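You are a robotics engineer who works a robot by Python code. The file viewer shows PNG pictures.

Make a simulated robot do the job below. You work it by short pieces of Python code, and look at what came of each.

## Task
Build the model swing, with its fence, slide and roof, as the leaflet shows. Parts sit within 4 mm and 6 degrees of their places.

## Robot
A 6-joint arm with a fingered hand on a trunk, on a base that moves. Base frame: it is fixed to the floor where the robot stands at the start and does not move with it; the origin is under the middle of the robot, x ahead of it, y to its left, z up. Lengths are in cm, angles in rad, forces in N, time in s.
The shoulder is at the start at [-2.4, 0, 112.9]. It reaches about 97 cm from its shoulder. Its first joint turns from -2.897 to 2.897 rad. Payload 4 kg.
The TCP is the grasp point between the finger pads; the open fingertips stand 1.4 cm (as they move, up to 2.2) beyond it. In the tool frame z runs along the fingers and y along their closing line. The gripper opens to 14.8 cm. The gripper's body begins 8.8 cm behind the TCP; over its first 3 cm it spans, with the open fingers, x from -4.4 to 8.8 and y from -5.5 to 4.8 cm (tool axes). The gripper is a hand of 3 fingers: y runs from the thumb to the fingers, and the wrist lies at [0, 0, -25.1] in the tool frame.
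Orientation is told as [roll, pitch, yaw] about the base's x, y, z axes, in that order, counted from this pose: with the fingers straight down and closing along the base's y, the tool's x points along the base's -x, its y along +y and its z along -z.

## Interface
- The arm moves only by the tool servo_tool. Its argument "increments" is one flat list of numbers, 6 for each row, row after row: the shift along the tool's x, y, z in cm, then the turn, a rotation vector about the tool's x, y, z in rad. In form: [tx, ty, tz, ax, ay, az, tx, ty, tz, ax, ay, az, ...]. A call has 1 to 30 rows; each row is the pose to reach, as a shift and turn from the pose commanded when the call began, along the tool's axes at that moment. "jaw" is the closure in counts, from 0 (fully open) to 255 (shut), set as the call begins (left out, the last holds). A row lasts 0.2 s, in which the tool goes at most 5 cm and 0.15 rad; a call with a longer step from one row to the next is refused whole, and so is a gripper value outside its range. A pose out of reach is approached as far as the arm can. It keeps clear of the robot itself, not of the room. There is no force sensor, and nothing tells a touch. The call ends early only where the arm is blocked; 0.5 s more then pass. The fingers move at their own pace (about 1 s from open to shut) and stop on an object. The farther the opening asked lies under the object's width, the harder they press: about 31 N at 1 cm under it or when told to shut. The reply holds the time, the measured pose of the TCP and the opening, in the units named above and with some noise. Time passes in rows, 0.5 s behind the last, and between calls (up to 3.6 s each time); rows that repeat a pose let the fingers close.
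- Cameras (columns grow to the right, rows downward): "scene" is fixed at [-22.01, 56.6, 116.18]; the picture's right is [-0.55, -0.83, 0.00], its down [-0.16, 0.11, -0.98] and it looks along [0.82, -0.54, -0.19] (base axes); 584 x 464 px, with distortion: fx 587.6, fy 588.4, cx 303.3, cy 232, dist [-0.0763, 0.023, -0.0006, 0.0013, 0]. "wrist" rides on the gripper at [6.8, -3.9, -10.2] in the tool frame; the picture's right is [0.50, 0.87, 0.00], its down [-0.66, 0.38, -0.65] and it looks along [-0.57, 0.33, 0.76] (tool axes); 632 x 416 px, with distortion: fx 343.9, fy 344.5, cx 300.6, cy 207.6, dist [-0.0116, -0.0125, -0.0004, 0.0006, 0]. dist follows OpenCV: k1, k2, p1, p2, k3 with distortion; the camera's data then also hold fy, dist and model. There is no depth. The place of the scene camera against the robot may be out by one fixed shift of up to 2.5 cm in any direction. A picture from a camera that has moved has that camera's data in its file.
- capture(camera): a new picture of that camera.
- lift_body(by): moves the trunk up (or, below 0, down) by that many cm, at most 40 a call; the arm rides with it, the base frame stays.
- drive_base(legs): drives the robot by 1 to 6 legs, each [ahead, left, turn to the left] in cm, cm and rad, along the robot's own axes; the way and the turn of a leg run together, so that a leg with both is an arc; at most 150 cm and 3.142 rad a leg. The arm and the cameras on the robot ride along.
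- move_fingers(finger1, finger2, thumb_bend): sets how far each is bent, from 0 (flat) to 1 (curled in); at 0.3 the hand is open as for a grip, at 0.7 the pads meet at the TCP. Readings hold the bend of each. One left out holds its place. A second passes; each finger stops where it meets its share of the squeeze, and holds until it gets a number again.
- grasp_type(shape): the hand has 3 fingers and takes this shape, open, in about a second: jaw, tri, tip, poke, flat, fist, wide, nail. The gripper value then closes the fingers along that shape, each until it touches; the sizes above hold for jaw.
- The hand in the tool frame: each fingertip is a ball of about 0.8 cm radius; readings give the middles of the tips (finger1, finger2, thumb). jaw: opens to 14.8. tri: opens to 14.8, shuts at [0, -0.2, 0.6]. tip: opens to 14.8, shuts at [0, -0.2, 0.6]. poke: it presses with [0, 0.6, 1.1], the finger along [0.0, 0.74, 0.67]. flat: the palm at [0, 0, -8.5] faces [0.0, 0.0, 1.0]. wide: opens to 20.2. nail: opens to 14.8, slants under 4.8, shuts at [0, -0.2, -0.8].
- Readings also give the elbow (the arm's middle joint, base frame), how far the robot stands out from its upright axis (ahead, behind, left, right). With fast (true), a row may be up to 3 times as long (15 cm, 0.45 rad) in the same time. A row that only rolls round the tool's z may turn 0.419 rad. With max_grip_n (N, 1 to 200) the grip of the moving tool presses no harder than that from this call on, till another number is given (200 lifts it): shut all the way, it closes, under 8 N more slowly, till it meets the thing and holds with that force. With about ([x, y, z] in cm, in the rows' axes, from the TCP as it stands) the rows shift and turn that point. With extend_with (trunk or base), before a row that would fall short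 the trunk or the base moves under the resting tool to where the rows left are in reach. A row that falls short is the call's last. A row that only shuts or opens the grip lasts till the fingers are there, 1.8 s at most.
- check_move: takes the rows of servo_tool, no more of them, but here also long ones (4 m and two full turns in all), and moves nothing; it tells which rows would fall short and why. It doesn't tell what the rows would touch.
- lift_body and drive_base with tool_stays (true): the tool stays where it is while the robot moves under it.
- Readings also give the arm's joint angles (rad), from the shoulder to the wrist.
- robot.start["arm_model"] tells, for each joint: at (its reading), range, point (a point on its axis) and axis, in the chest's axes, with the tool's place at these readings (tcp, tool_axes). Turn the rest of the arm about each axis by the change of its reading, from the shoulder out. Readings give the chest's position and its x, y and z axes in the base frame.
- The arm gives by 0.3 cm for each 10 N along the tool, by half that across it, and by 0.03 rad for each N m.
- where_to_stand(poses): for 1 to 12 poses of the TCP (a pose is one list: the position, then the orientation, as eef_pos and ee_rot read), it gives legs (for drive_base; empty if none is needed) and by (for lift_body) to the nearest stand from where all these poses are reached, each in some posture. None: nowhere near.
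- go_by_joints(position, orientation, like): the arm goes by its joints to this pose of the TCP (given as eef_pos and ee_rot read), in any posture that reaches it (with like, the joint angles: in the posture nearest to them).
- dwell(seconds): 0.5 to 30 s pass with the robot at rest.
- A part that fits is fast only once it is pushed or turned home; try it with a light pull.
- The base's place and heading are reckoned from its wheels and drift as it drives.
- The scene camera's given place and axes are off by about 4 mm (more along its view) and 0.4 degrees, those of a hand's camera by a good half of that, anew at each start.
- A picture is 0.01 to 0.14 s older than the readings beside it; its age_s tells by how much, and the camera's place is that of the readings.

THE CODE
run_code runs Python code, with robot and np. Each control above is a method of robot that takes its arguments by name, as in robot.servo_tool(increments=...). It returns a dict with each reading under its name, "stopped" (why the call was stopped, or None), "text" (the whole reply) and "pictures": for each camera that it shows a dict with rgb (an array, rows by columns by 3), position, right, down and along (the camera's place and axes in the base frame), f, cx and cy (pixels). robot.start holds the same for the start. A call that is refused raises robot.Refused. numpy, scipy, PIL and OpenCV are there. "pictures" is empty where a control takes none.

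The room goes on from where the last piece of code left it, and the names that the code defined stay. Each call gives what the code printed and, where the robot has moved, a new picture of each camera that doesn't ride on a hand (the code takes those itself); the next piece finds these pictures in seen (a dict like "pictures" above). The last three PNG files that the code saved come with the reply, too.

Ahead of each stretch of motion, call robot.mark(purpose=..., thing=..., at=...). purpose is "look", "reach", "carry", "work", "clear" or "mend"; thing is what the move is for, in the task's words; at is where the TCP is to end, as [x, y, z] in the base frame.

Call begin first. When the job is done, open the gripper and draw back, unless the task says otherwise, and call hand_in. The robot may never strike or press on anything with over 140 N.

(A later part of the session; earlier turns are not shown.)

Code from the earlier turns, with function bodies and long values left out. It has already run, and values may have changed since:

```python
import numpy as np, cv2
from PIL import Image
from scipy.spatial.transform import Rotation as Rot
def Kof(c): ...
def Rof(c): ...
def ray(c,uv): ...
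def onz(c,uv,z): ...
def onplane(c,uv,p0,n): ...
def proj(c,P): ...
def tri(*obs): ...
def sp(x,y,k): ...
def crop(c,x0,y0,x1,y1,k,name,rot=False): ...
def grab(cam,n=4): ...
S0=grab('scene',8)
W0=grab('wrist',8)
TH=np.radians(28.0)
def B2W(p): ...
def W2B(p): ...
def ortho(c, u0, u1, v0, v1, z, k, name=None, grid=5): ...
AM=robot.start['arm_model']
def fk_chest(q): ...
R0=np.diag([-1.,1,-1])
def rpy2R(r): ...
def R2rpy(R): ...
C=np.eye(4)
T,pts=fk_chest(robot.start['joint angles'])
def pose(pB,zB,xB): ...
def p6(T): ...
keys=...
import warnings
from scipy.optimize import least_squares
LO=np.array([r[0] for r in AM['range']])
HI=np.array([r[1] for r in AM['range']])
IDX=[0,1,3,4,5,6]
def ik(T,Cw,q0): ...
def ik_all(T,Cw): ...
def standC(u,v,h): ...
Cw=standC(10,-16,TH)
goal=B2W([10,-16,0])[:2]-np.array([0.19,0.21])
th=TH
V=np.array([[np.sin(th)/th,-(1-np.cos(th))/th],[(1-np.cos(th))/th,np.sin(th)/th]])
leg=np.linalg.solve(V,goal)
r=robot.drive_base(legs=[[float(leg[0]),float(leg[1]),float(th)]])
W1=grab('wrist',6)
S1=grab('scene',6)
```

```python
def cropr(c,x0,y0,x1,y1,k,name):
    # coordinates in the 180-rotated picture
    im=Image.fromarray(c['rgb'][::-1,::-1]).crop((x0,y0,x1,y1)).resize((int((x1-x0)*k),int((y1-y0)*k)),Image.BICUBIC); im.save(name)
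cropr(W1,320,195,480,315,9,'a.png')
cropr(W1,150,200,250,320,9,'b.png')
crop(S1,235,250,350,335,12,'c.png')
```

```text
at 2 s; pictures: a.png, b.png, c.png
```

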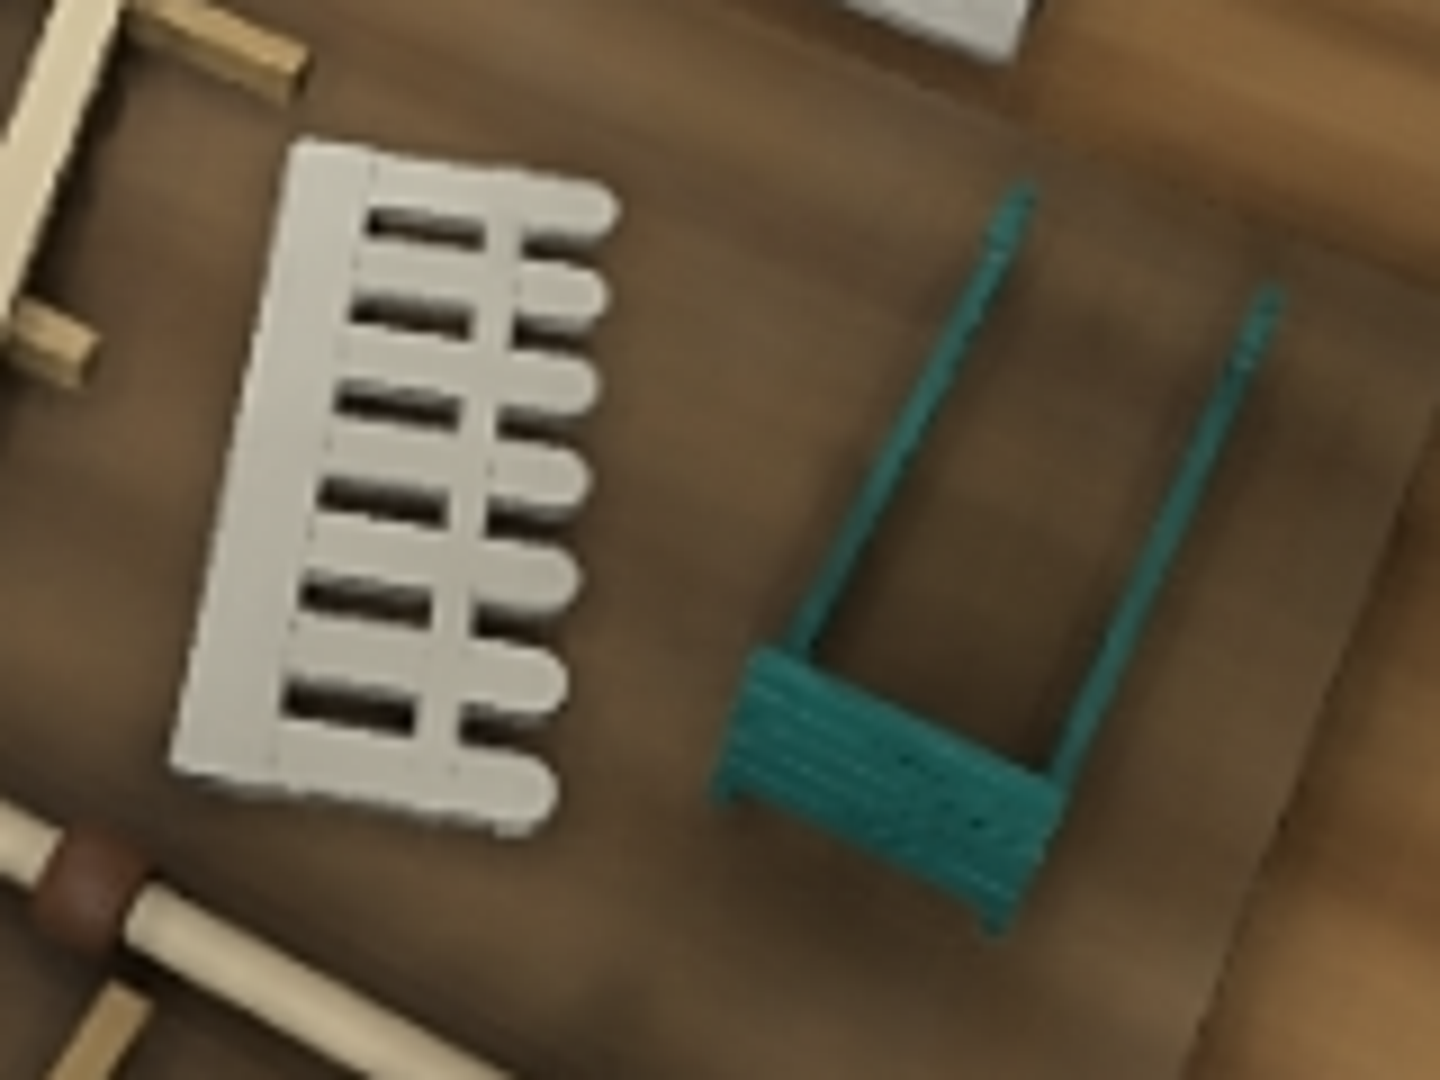

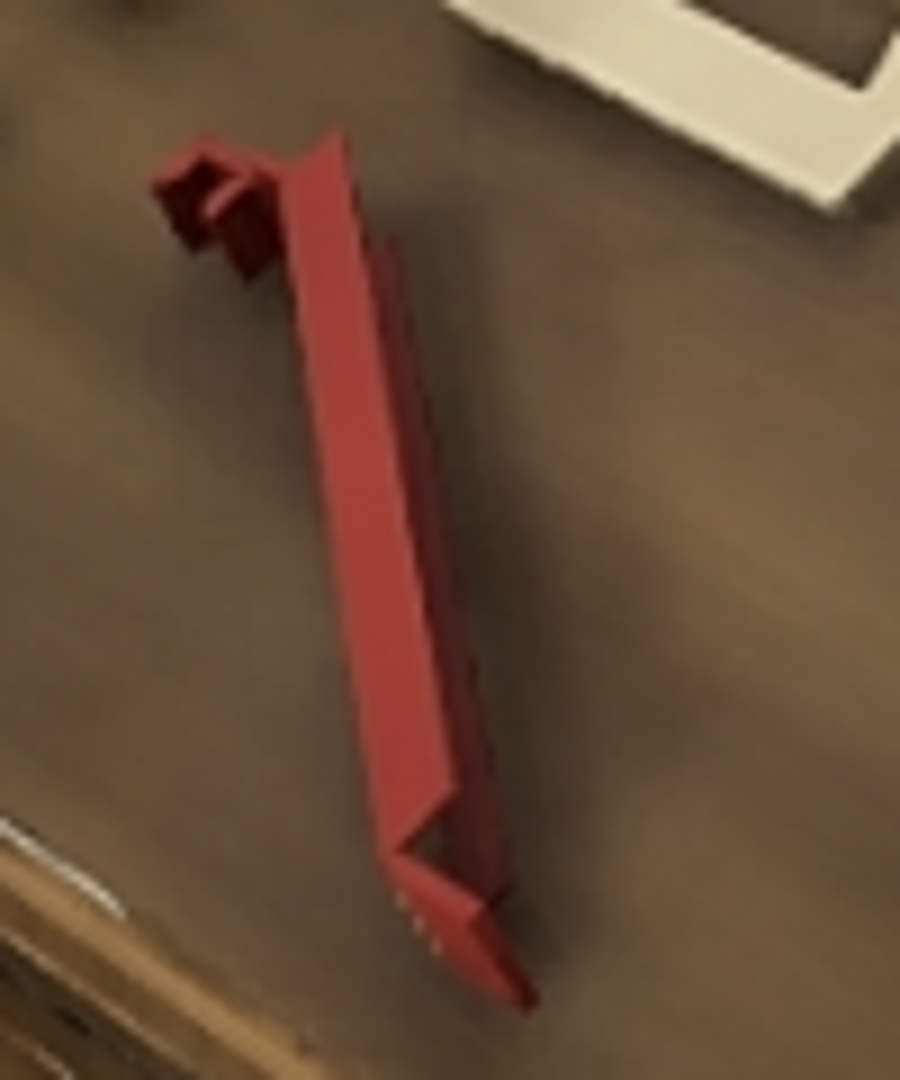

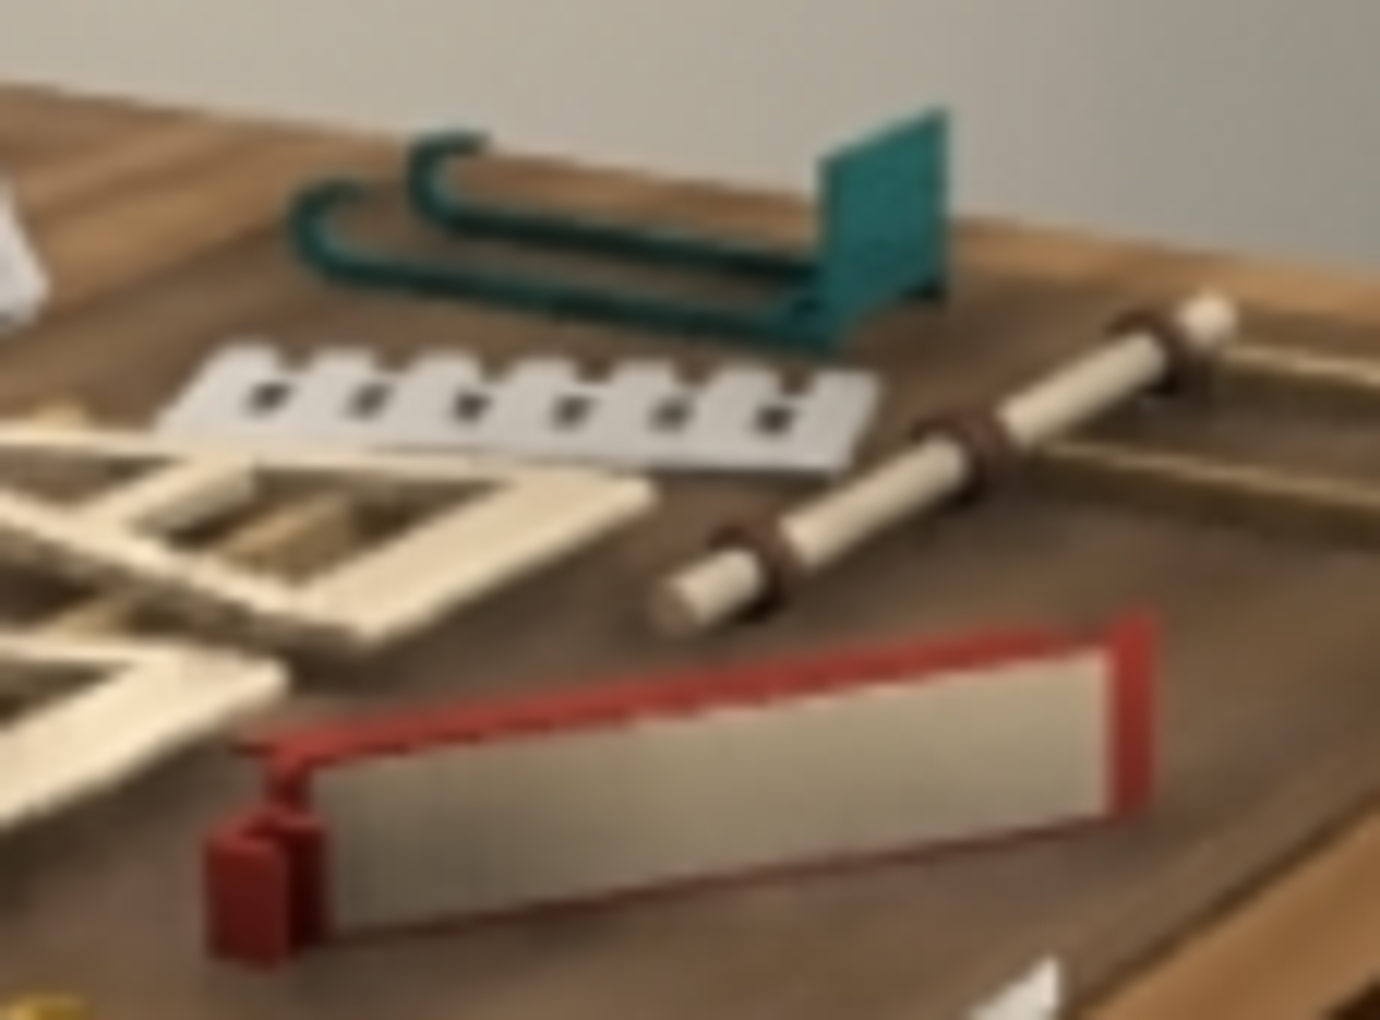

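```python
from scipy.spatial.transform import Slerp
from scipy.interpolate import PchipInterpolator
# nominal camera mount, from the start readings
def camT(c):
    T=np.eye(4);T[:3,:3]=Rof(c);T[:3,3]=c['position'];return T
def measT(r):
    T=np.eye(4);T[:3,:3]=rpy2R(r['ee_rot']);T[:3,3]=r['eef_pos'];return T
def chestT(r):
    T=np.eye(4);u_,_,vt=np.linalg.svd(np.array(r['chest axes']).T);T[:3,:3]=u_@vt;T[:3,3]=r['chest position'];return T
print(np.round(np.linalg.inv(measT(robot.start))@camT(W0),4).tolist())
print(np.round(np.linalg.inv(measT(r))@camT(W1),4).tolist())
print(robot.capture(camera='wrist')['text'])
print(robot.start['text'][:300])
LAST=r
def inv(T): return np.linalg.inv(T)
def tr(x,y,z):
    T=np.eye(4);T[:3,3]=[x,y,z];return T
def shiftB(T,d):
    T=T.copy();T[:3,3]+=B2W(np.array(d,float));return T
def path(T0,Ts,v=3.6,w=0.125,ramp=2.5):
    K=[T0]+list(Ts)
    d=[max(np.linalg.norm(b[:3,3]-a[:3,3])/v,Rot.from_matrix(a[:3,:3].T@b[:3,:3]).magnitude()/w,1e-3) for a,b in zip(K[:-1],K[1:])]
    s=np.r_[0,np.cumsum(d)]
    ss=np.linspace(0,s[-1],400)
    P=PchipInterpolator(s,np.array([k[:3,3] for k in K]))(ss) if len(K)>2 else K[0][:3,3]+np.outer(ss/s[-1],K[1][:3,3]-K[0][:3,3])
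    Rs=Slerp(s,Rot.from_matrix([k[:3,:3] for k in K]))(ss)
    dd=np.maximum(np.linalg.norm(np.diff(P,axis=0),axis=1)/v,(Rs[:-1].inv()*Rs[1:]).magnitude()/w)+1e-9
    L=np.r_[0,np.cumsum(dd)]
    n=max(1,int(np.ceil(L[-1]+min(ramp,L[-1]))))
    t=(np.arange(n)+.5); vel=np.minimum(1,np.minimum(t,n-t)/ramp); c=np.cumsum(vel); c=c/c[-1]*L[-1]
    si=np.clip(np.interp(c,L,ss),0,s[-1])
    out=[]
    for x in si:
        T=np.eye(4);T[:3,3]=[np.interp(x,ss,P[:,i]) for i in range(3)];T[:3,:3]=Slerp(s,Rot.from_matrix([k[:3,:3] for k in K]))(x).as_matrix();out.append(T)
    return out
def rows(T0,Ps):
    o=[]
    for T in Ps:
        D=inv(T0)@T;o+=list(D[:3,3])+list(Rot.from_matrix(D[:3,:3]).as_rotvec())
    return [float(x) for x in o]
def sim(Ps,q=None,show=True):
    Cw=chestT(LAST);q=np.array(LAST['joint angles']) if q is None else q;Q=[];E=[];q00=q
    for T in Ps:
        q,e=ik(T,Cw,q);Q.append(q);E.append(e)
    Q=np.array(Q)
    if show: print('n',len(Ps),'maxerr %.2f'%max(E),'maxstep',np.abs(np.diff(np.vstack([q00,Q]),axis=0)).max(0)[IDX],'end',Q[-1][IDX],'min|q6| %.2f'%np.abs(Q[:,5]).min(),'margin %.2f'%np.minimum(Q-LO,HI-Q)[:,IDX].min())
    return Q
fc=[W2B(onz(W1,(631-(320+x/9),415-(195+y/9)),84.6)) for x,y in [(298,140),(170,765)]]
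print(fc)
a=(fc[0]-fc[1]);Lf=np.linalg.norm(a);a/=Lf;h=np.cross(a,[0,0,1]);print(Lf,a,h)
def fence_pose(mid,a,h,n,th,hp=4.0,npos=0.,yf=3.7):
    z=-(np.cos(th)*n+np.sin(th)*h);x=np.cross(n,h);y=np.cross(z,x)
    return pose(mid+hp*h+npos*n-yf*y-0.6*z,z,x)
Tf=fence_pose((fc[0]+fc[1])/2,a,h,np.array([0,0,1.]),np.radians(47),npos=0.2)
Tc=measT(r)
Tmid=pose([55,-36,106],[0,.15,-1],[0,1,0])
Ps=path(Tc,[Tmid]);Q=sim(Ps)
Ps=path(Tmid,[shiftB(Tf,[-1,1,7])]);Q=sim(Ps,Q[-1])
Q=sim(path(shiftB(Tf,[-1,1,7]),[Tf]),Q[-1])
```

```text
[[0.4984, -0.656, -0.5668, 6.7439], [0.8669, 0.378, 0.3249, -3.7431], [0.0011, -0.6533, 0.7571, -10.137], [0.0, 0.0, 0.0, 1.0]]
[[0.4974, -0.6555, -0.5682, 6.6402], [0.8675, 0.3748, 0.327, -3.8183], [-0.0014, -0.6556, 0.7551, -10.1296], [0.0, 0.0, 0.0, 1.0]]
taken
t: 0.0
eef_pos: [35.11, -21.53, 112.22]
ee_rot: [0.001, 0.001, 0.001]
width: 14.78
shape: jaw
bend: [0.3, 0.3, 0.3]
fingertips: [[7.1, 4.12, 0.61], [-7.06, 4.08, 0.62], [0.06, -8.21, 0.57]]
joint angles: [0.562, 0.066, 0.0, 1.845, 0.077, 1.121, -2.162]
elbow: [7.77, -3.14, 149.08]
trunk travel left 
[array([ 67.9 , -28.79,  84.6 ]), array([ 57.07, -32.38,  84.6 ])]
11.413260213386472 [0.95 0.31 0.  ] [ 0.31 -0.95  0.  ]
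n 16 maxerr 0.00 maxstep [0.01 0.02 0.02 0.01 0.01 0.12] end [ 0.48  0.36  1.6   0.21  1.14 -0.58] min|q6| 1.12 margin 0.73
n 14 maxerr 0.00 maxstep [0.01 0.06 0.07 0.05 0.07 0.11] end [0.49 1.04 0.88 0.58 1.75 0.64] min|q6| 1.16 margin 0.26
n 4 maxerr 0.00 maxstep [0.   0.07 0.07 0.   0.01 0.  ] end [0.49 1.22 0.71 0.58 1.74 0.64] min|q6| 1.74 margin 0.26
at 2 s; pictures: none, as the robot has not moved
```

```python
phi=np.radians(40.8)
MNT=np.eye(4);al=np.array([-np.sin(phi)*np.cos(np.pi/6),np.sin(phi)*.5,np.cos(phi)]);rt=np.array([.5,np.cos(np.pi/6),0]);MNT[:3,:3]=np.array([rt,np.cross(al,rt),al]).T;MNT[:3,3]=[6.755,-3.9,-10.17]
CMD=camT(W1)@inv(MNT)
print(CMD, measT(r))
LOG=[]
def brief(r):
    T=measT(r);print('t',r['t'],'stop',r['stopped'],'posB',W2B(T[:3,3]),'err',W2B(T[:3,3]-CMD[:3,3]),'rot',np.round(Rot.from_matrix(CMD[:3,:3].T@T[:3,:3]).as_rotvec(),3).tolist(),'w',r['width'],'bend',r['bend'],'q',r['joint angles'])
def run(Ps,**kw):
    global CMD,LAST
    while Ps:
        ch,Ps=Ps[:30],Ps[30:]
        r=robot.servo_tool(increments=rows(CMD,ch),**kw);LAST=r;CMD=ch[-1].copy();kw.pop('jaw',None)
        brief(r)
        if r['stopped']: print(r['text']);return r
    return r
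def go(Ts,v=3.6,w=0.125,ramp=2.5,**kw):
    if isinstance(Ts,np.ndarray) and Ts.ndim==2: Ts=[Ts]
    return run(path(CMD,Ts,v,w,ramp),**kw)
def mark(purpose,thing,T): robot.mark(purpose=purpose,thing=thing,at=[float(x) for x in T[:3,3]])
VIEWS={'W1':W1}
def look(name,n=5,k=2.5,save='a.png',rot=False):
    c=grab('wrist',n);c['tool']=camT(c)@inv(MNT);c['r']={k_:v_ for k_,v_ in LAST.items() if k_ not in('pictures',)};c['cmd']=CMD.copy();VIEWS[name]=c
    D=inv(CMD)@c['tool'];print(name,'tool-cmd',D[:3,3],np.round(Rot.from_matrix(D[:3,:3]).as_rotvec(),4).tolist(),'sd',c['sd'])
    if save: crop(c,0,0,632,416,k,save,rot)
    return c
W1['tool']=camT(W1)@inv(MNT)
Tmid=pose([60,-29,100],[0,0.1,-1],[0,1,0])
mark('reach','fence',Tmid)
r=go(Tmid)
W2=look('W2')
```

```text
[[ -0.89  -0.46  -0.    57.7 ]
 [ -0.46   0.89   0.   -12.34]
 [ -0.     0.    -1.   112.26]
 [  0.     0.     0.     1.  ]] [[ -0.88  -0.47  -0.    57.61]
 [ -0.47   0.88  -0.   -12.49]
 [  0.    -0.    -1.   112.28]
 [  0.     0.     0.     1.  ]]
t 5.8 stop None posB [ 59.89 -29.05 100.05] err [-0.11 -0.05  0.05] rot [-0.003, -0.002, 0.004] w 14.78 bend [0.3, 0.3, 0.3] q [0.286, 0.464, 0.0, 1.599, 0.157, 0.984, -0.375]
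W2 tool-cmd [-0.1  -0.    0.03] [-0.0016, -0.0026, 0.0049] sd [0. 0. 0.]
at 6 s; pictures: scene, a.png
```

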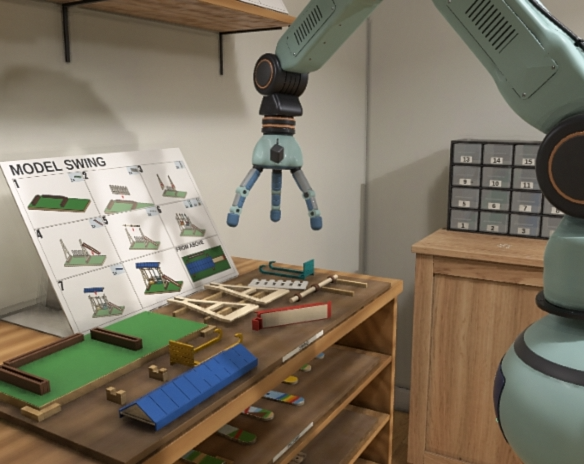

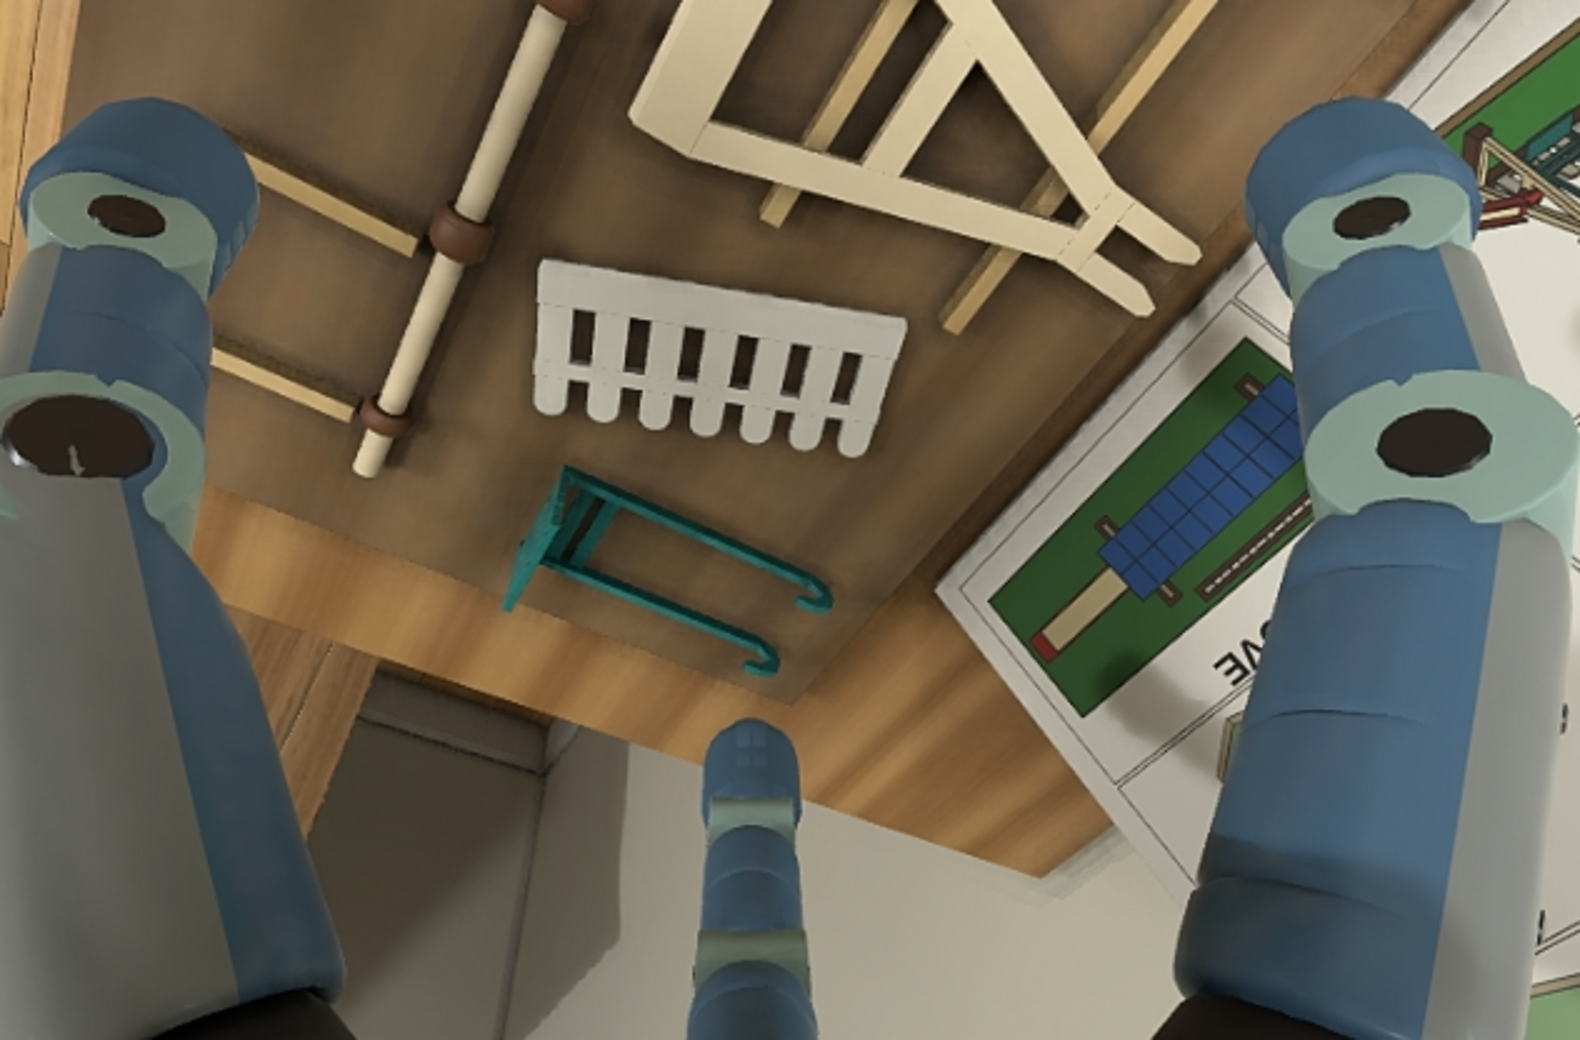

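```python
Tpre=shiftB(Tf,[-1,1.5,7])
Q=sim(path(CMD,[Tpre]))
mark('reach','fence',Tpre)
r=go(Tpre)
W3=look('W3')
S3=grab('scene',6);crop(S3,180,170,420,340,6,'b.png')
```

```text
n 14 maxerr 0.00 maxstep [0.02 0.05 0.07 0.05 0.09 0.09] end [0.49 1.04 0.9  0.59 1.74 0.64] min|q6| 1.01 margin 0.27
t 9.1 stop None posB [ 61.93 -30.97  94.92] err [-0.16 -0.06  0.  ] rot [-0.003, -0.004, -0.005] w 14.78 bend [0.3, 0.3, 0.3] q [0.483, 1.03, 0.0, 0.911, 0.583, 1.733, 0.637]
W3 tool-cmd [-0.    0.11 -0.02] [-0.0042, -0.0041, -0.0059] sd [0. 0. 0.]
at 9 s; pictures: scene, a.png, b.png
```

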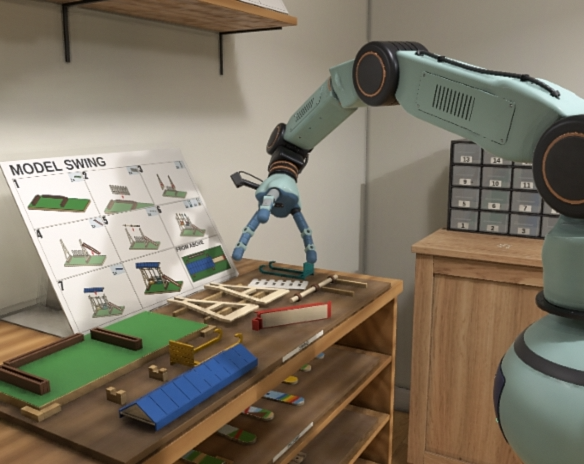

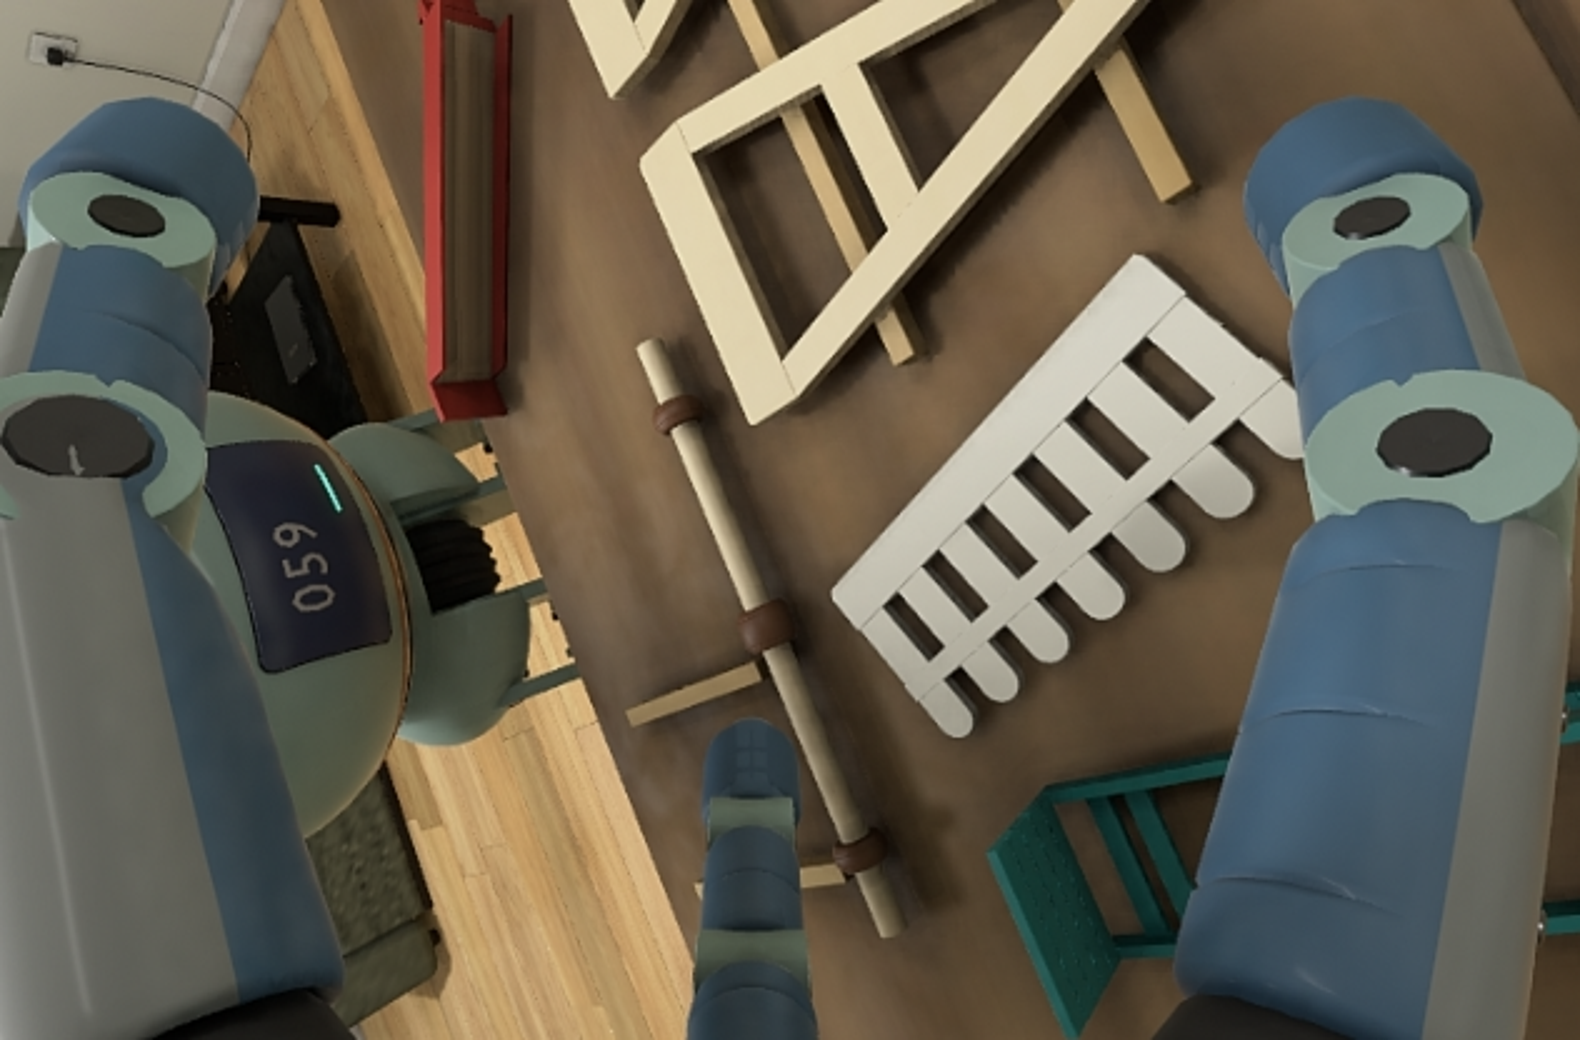

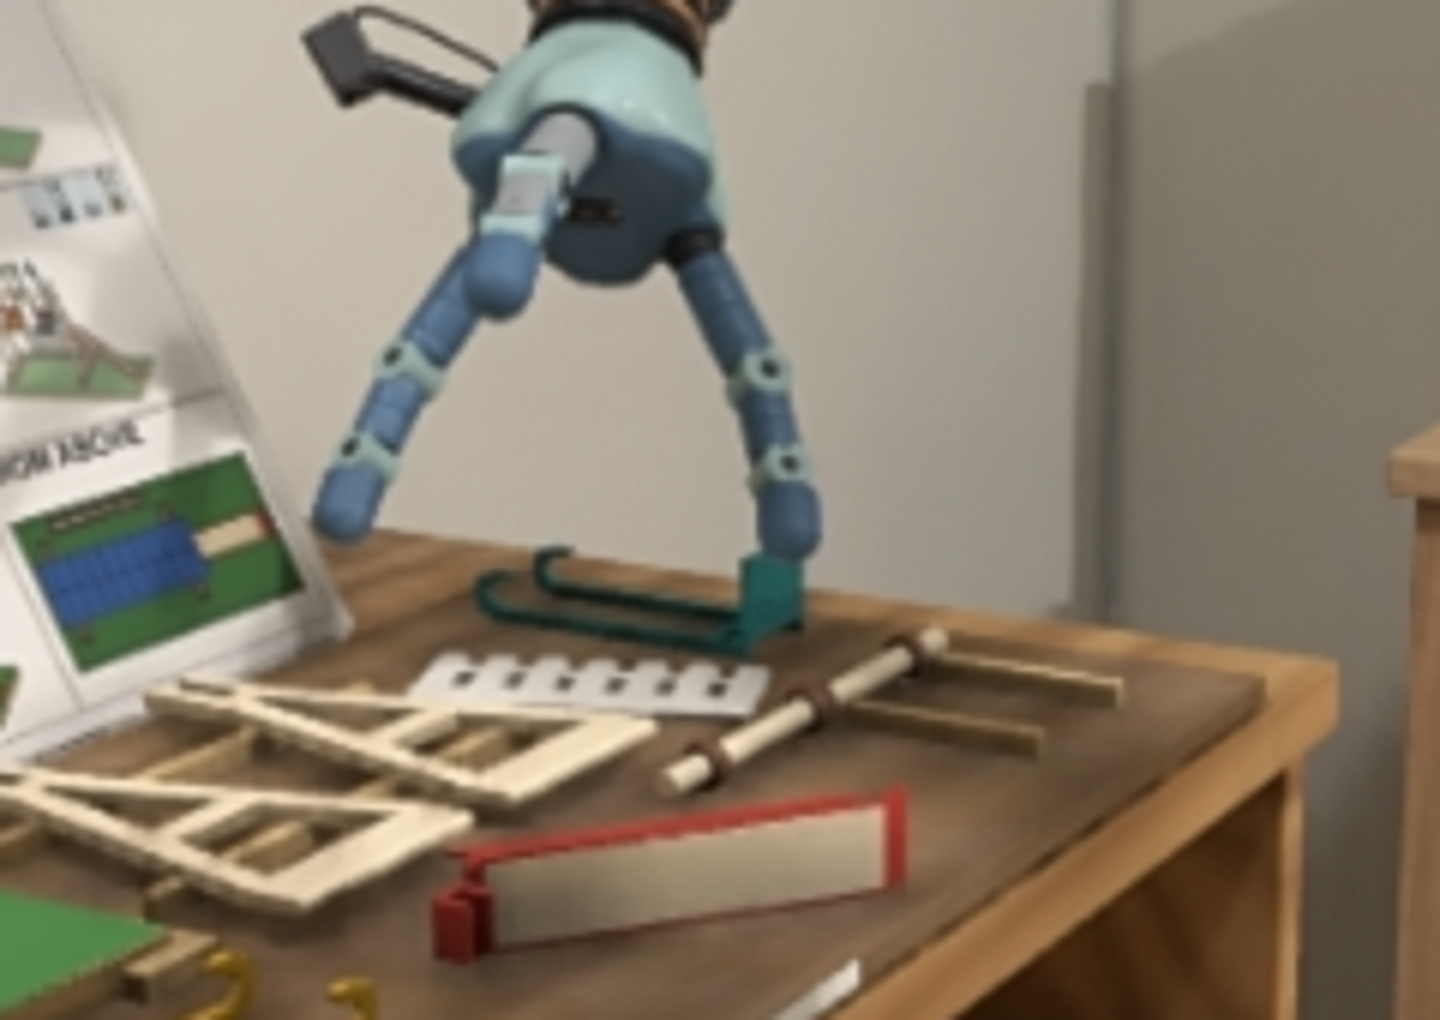

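```python
def s25(x,y): return sp(x,y,2.5)
def r25(x,y): 
    a,b=sp(x,y,2.5);return (631-a,415-b)
pts={'f_near':dict(W1=r25(849,699),W2=s25(541,259),W3=s25(833,595)),
'f_far':dict(W1=r25(883,527),W2=s25(906,319),W3=s25(1138,255)),
'A_br':dict(W1=r25(765,638),W2=s25(630,115),W3=s25(752,425)),
'A_w1':dict(W1=r25(770,603),W2=s25(710,120),W3=s25(780,362)),
'A_w2':dict(W2=s25(862,163),W3=s25(888,230)),
'A_w3':dict(W1=r25(801,527),W2=s25(909,173),W3=s25(919,190)),
'A_w4':dict(W2=s25(978,60),W3=s25(860,64)),
'beamR':dict(W1=r25(1007,833),W2=s25(365,472),W3=s25(893,931)),
'col_mid':dict(W1=r25(824,735),W2=s25(462,234),W3=s25(767,626)),
'col_R':dict(W1=r25(958,805),W2=s25(385,417),W3=s25(860,850)),
}
for k,d in pts.items():
    P,e=tri(*[(VIEWS[n],uv) for n,uv in d.items()]);print(k,W2B(P),e)
ortho(W2,54,77,-45,-17,84.6,50,'a.png',grid=1);ortho(W3,54,77,-45,-17,84.6,50,'b.png',grid=1)
```

```text
f_near [ 56.14 -32.94  86.55] [0.8 1.3 1.6]
f_far [ 66.33 -29.47  86.53] [0.4 0.7 1.2]
A_br [ 56.66 -28.11  87.39] [0.9 0.3 1.7]
A_w1 [ 58.42 -27.25  87.56] [0.6 0.4 1.5]
A_w2 [ 62.37 -26.27  87.38] [0.4 0.5]
A_w3 [ 63.49 -25.95  87.48] [0.  2.2 2.7]
A_w4 [ 63.5  -22.87  87.45] [0.7 0.8]
beamR [ 53.74 -41.74  87.06] [0.7 1.2 1.1]
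col_mid [ 53.92 -33.01  86.97] [1.4 1.4 1.3]
col_R [ 53.79 -39.49  87.06] [0.7 1.6 1.4]
at 9 s; pictures: a.png, b.png
```

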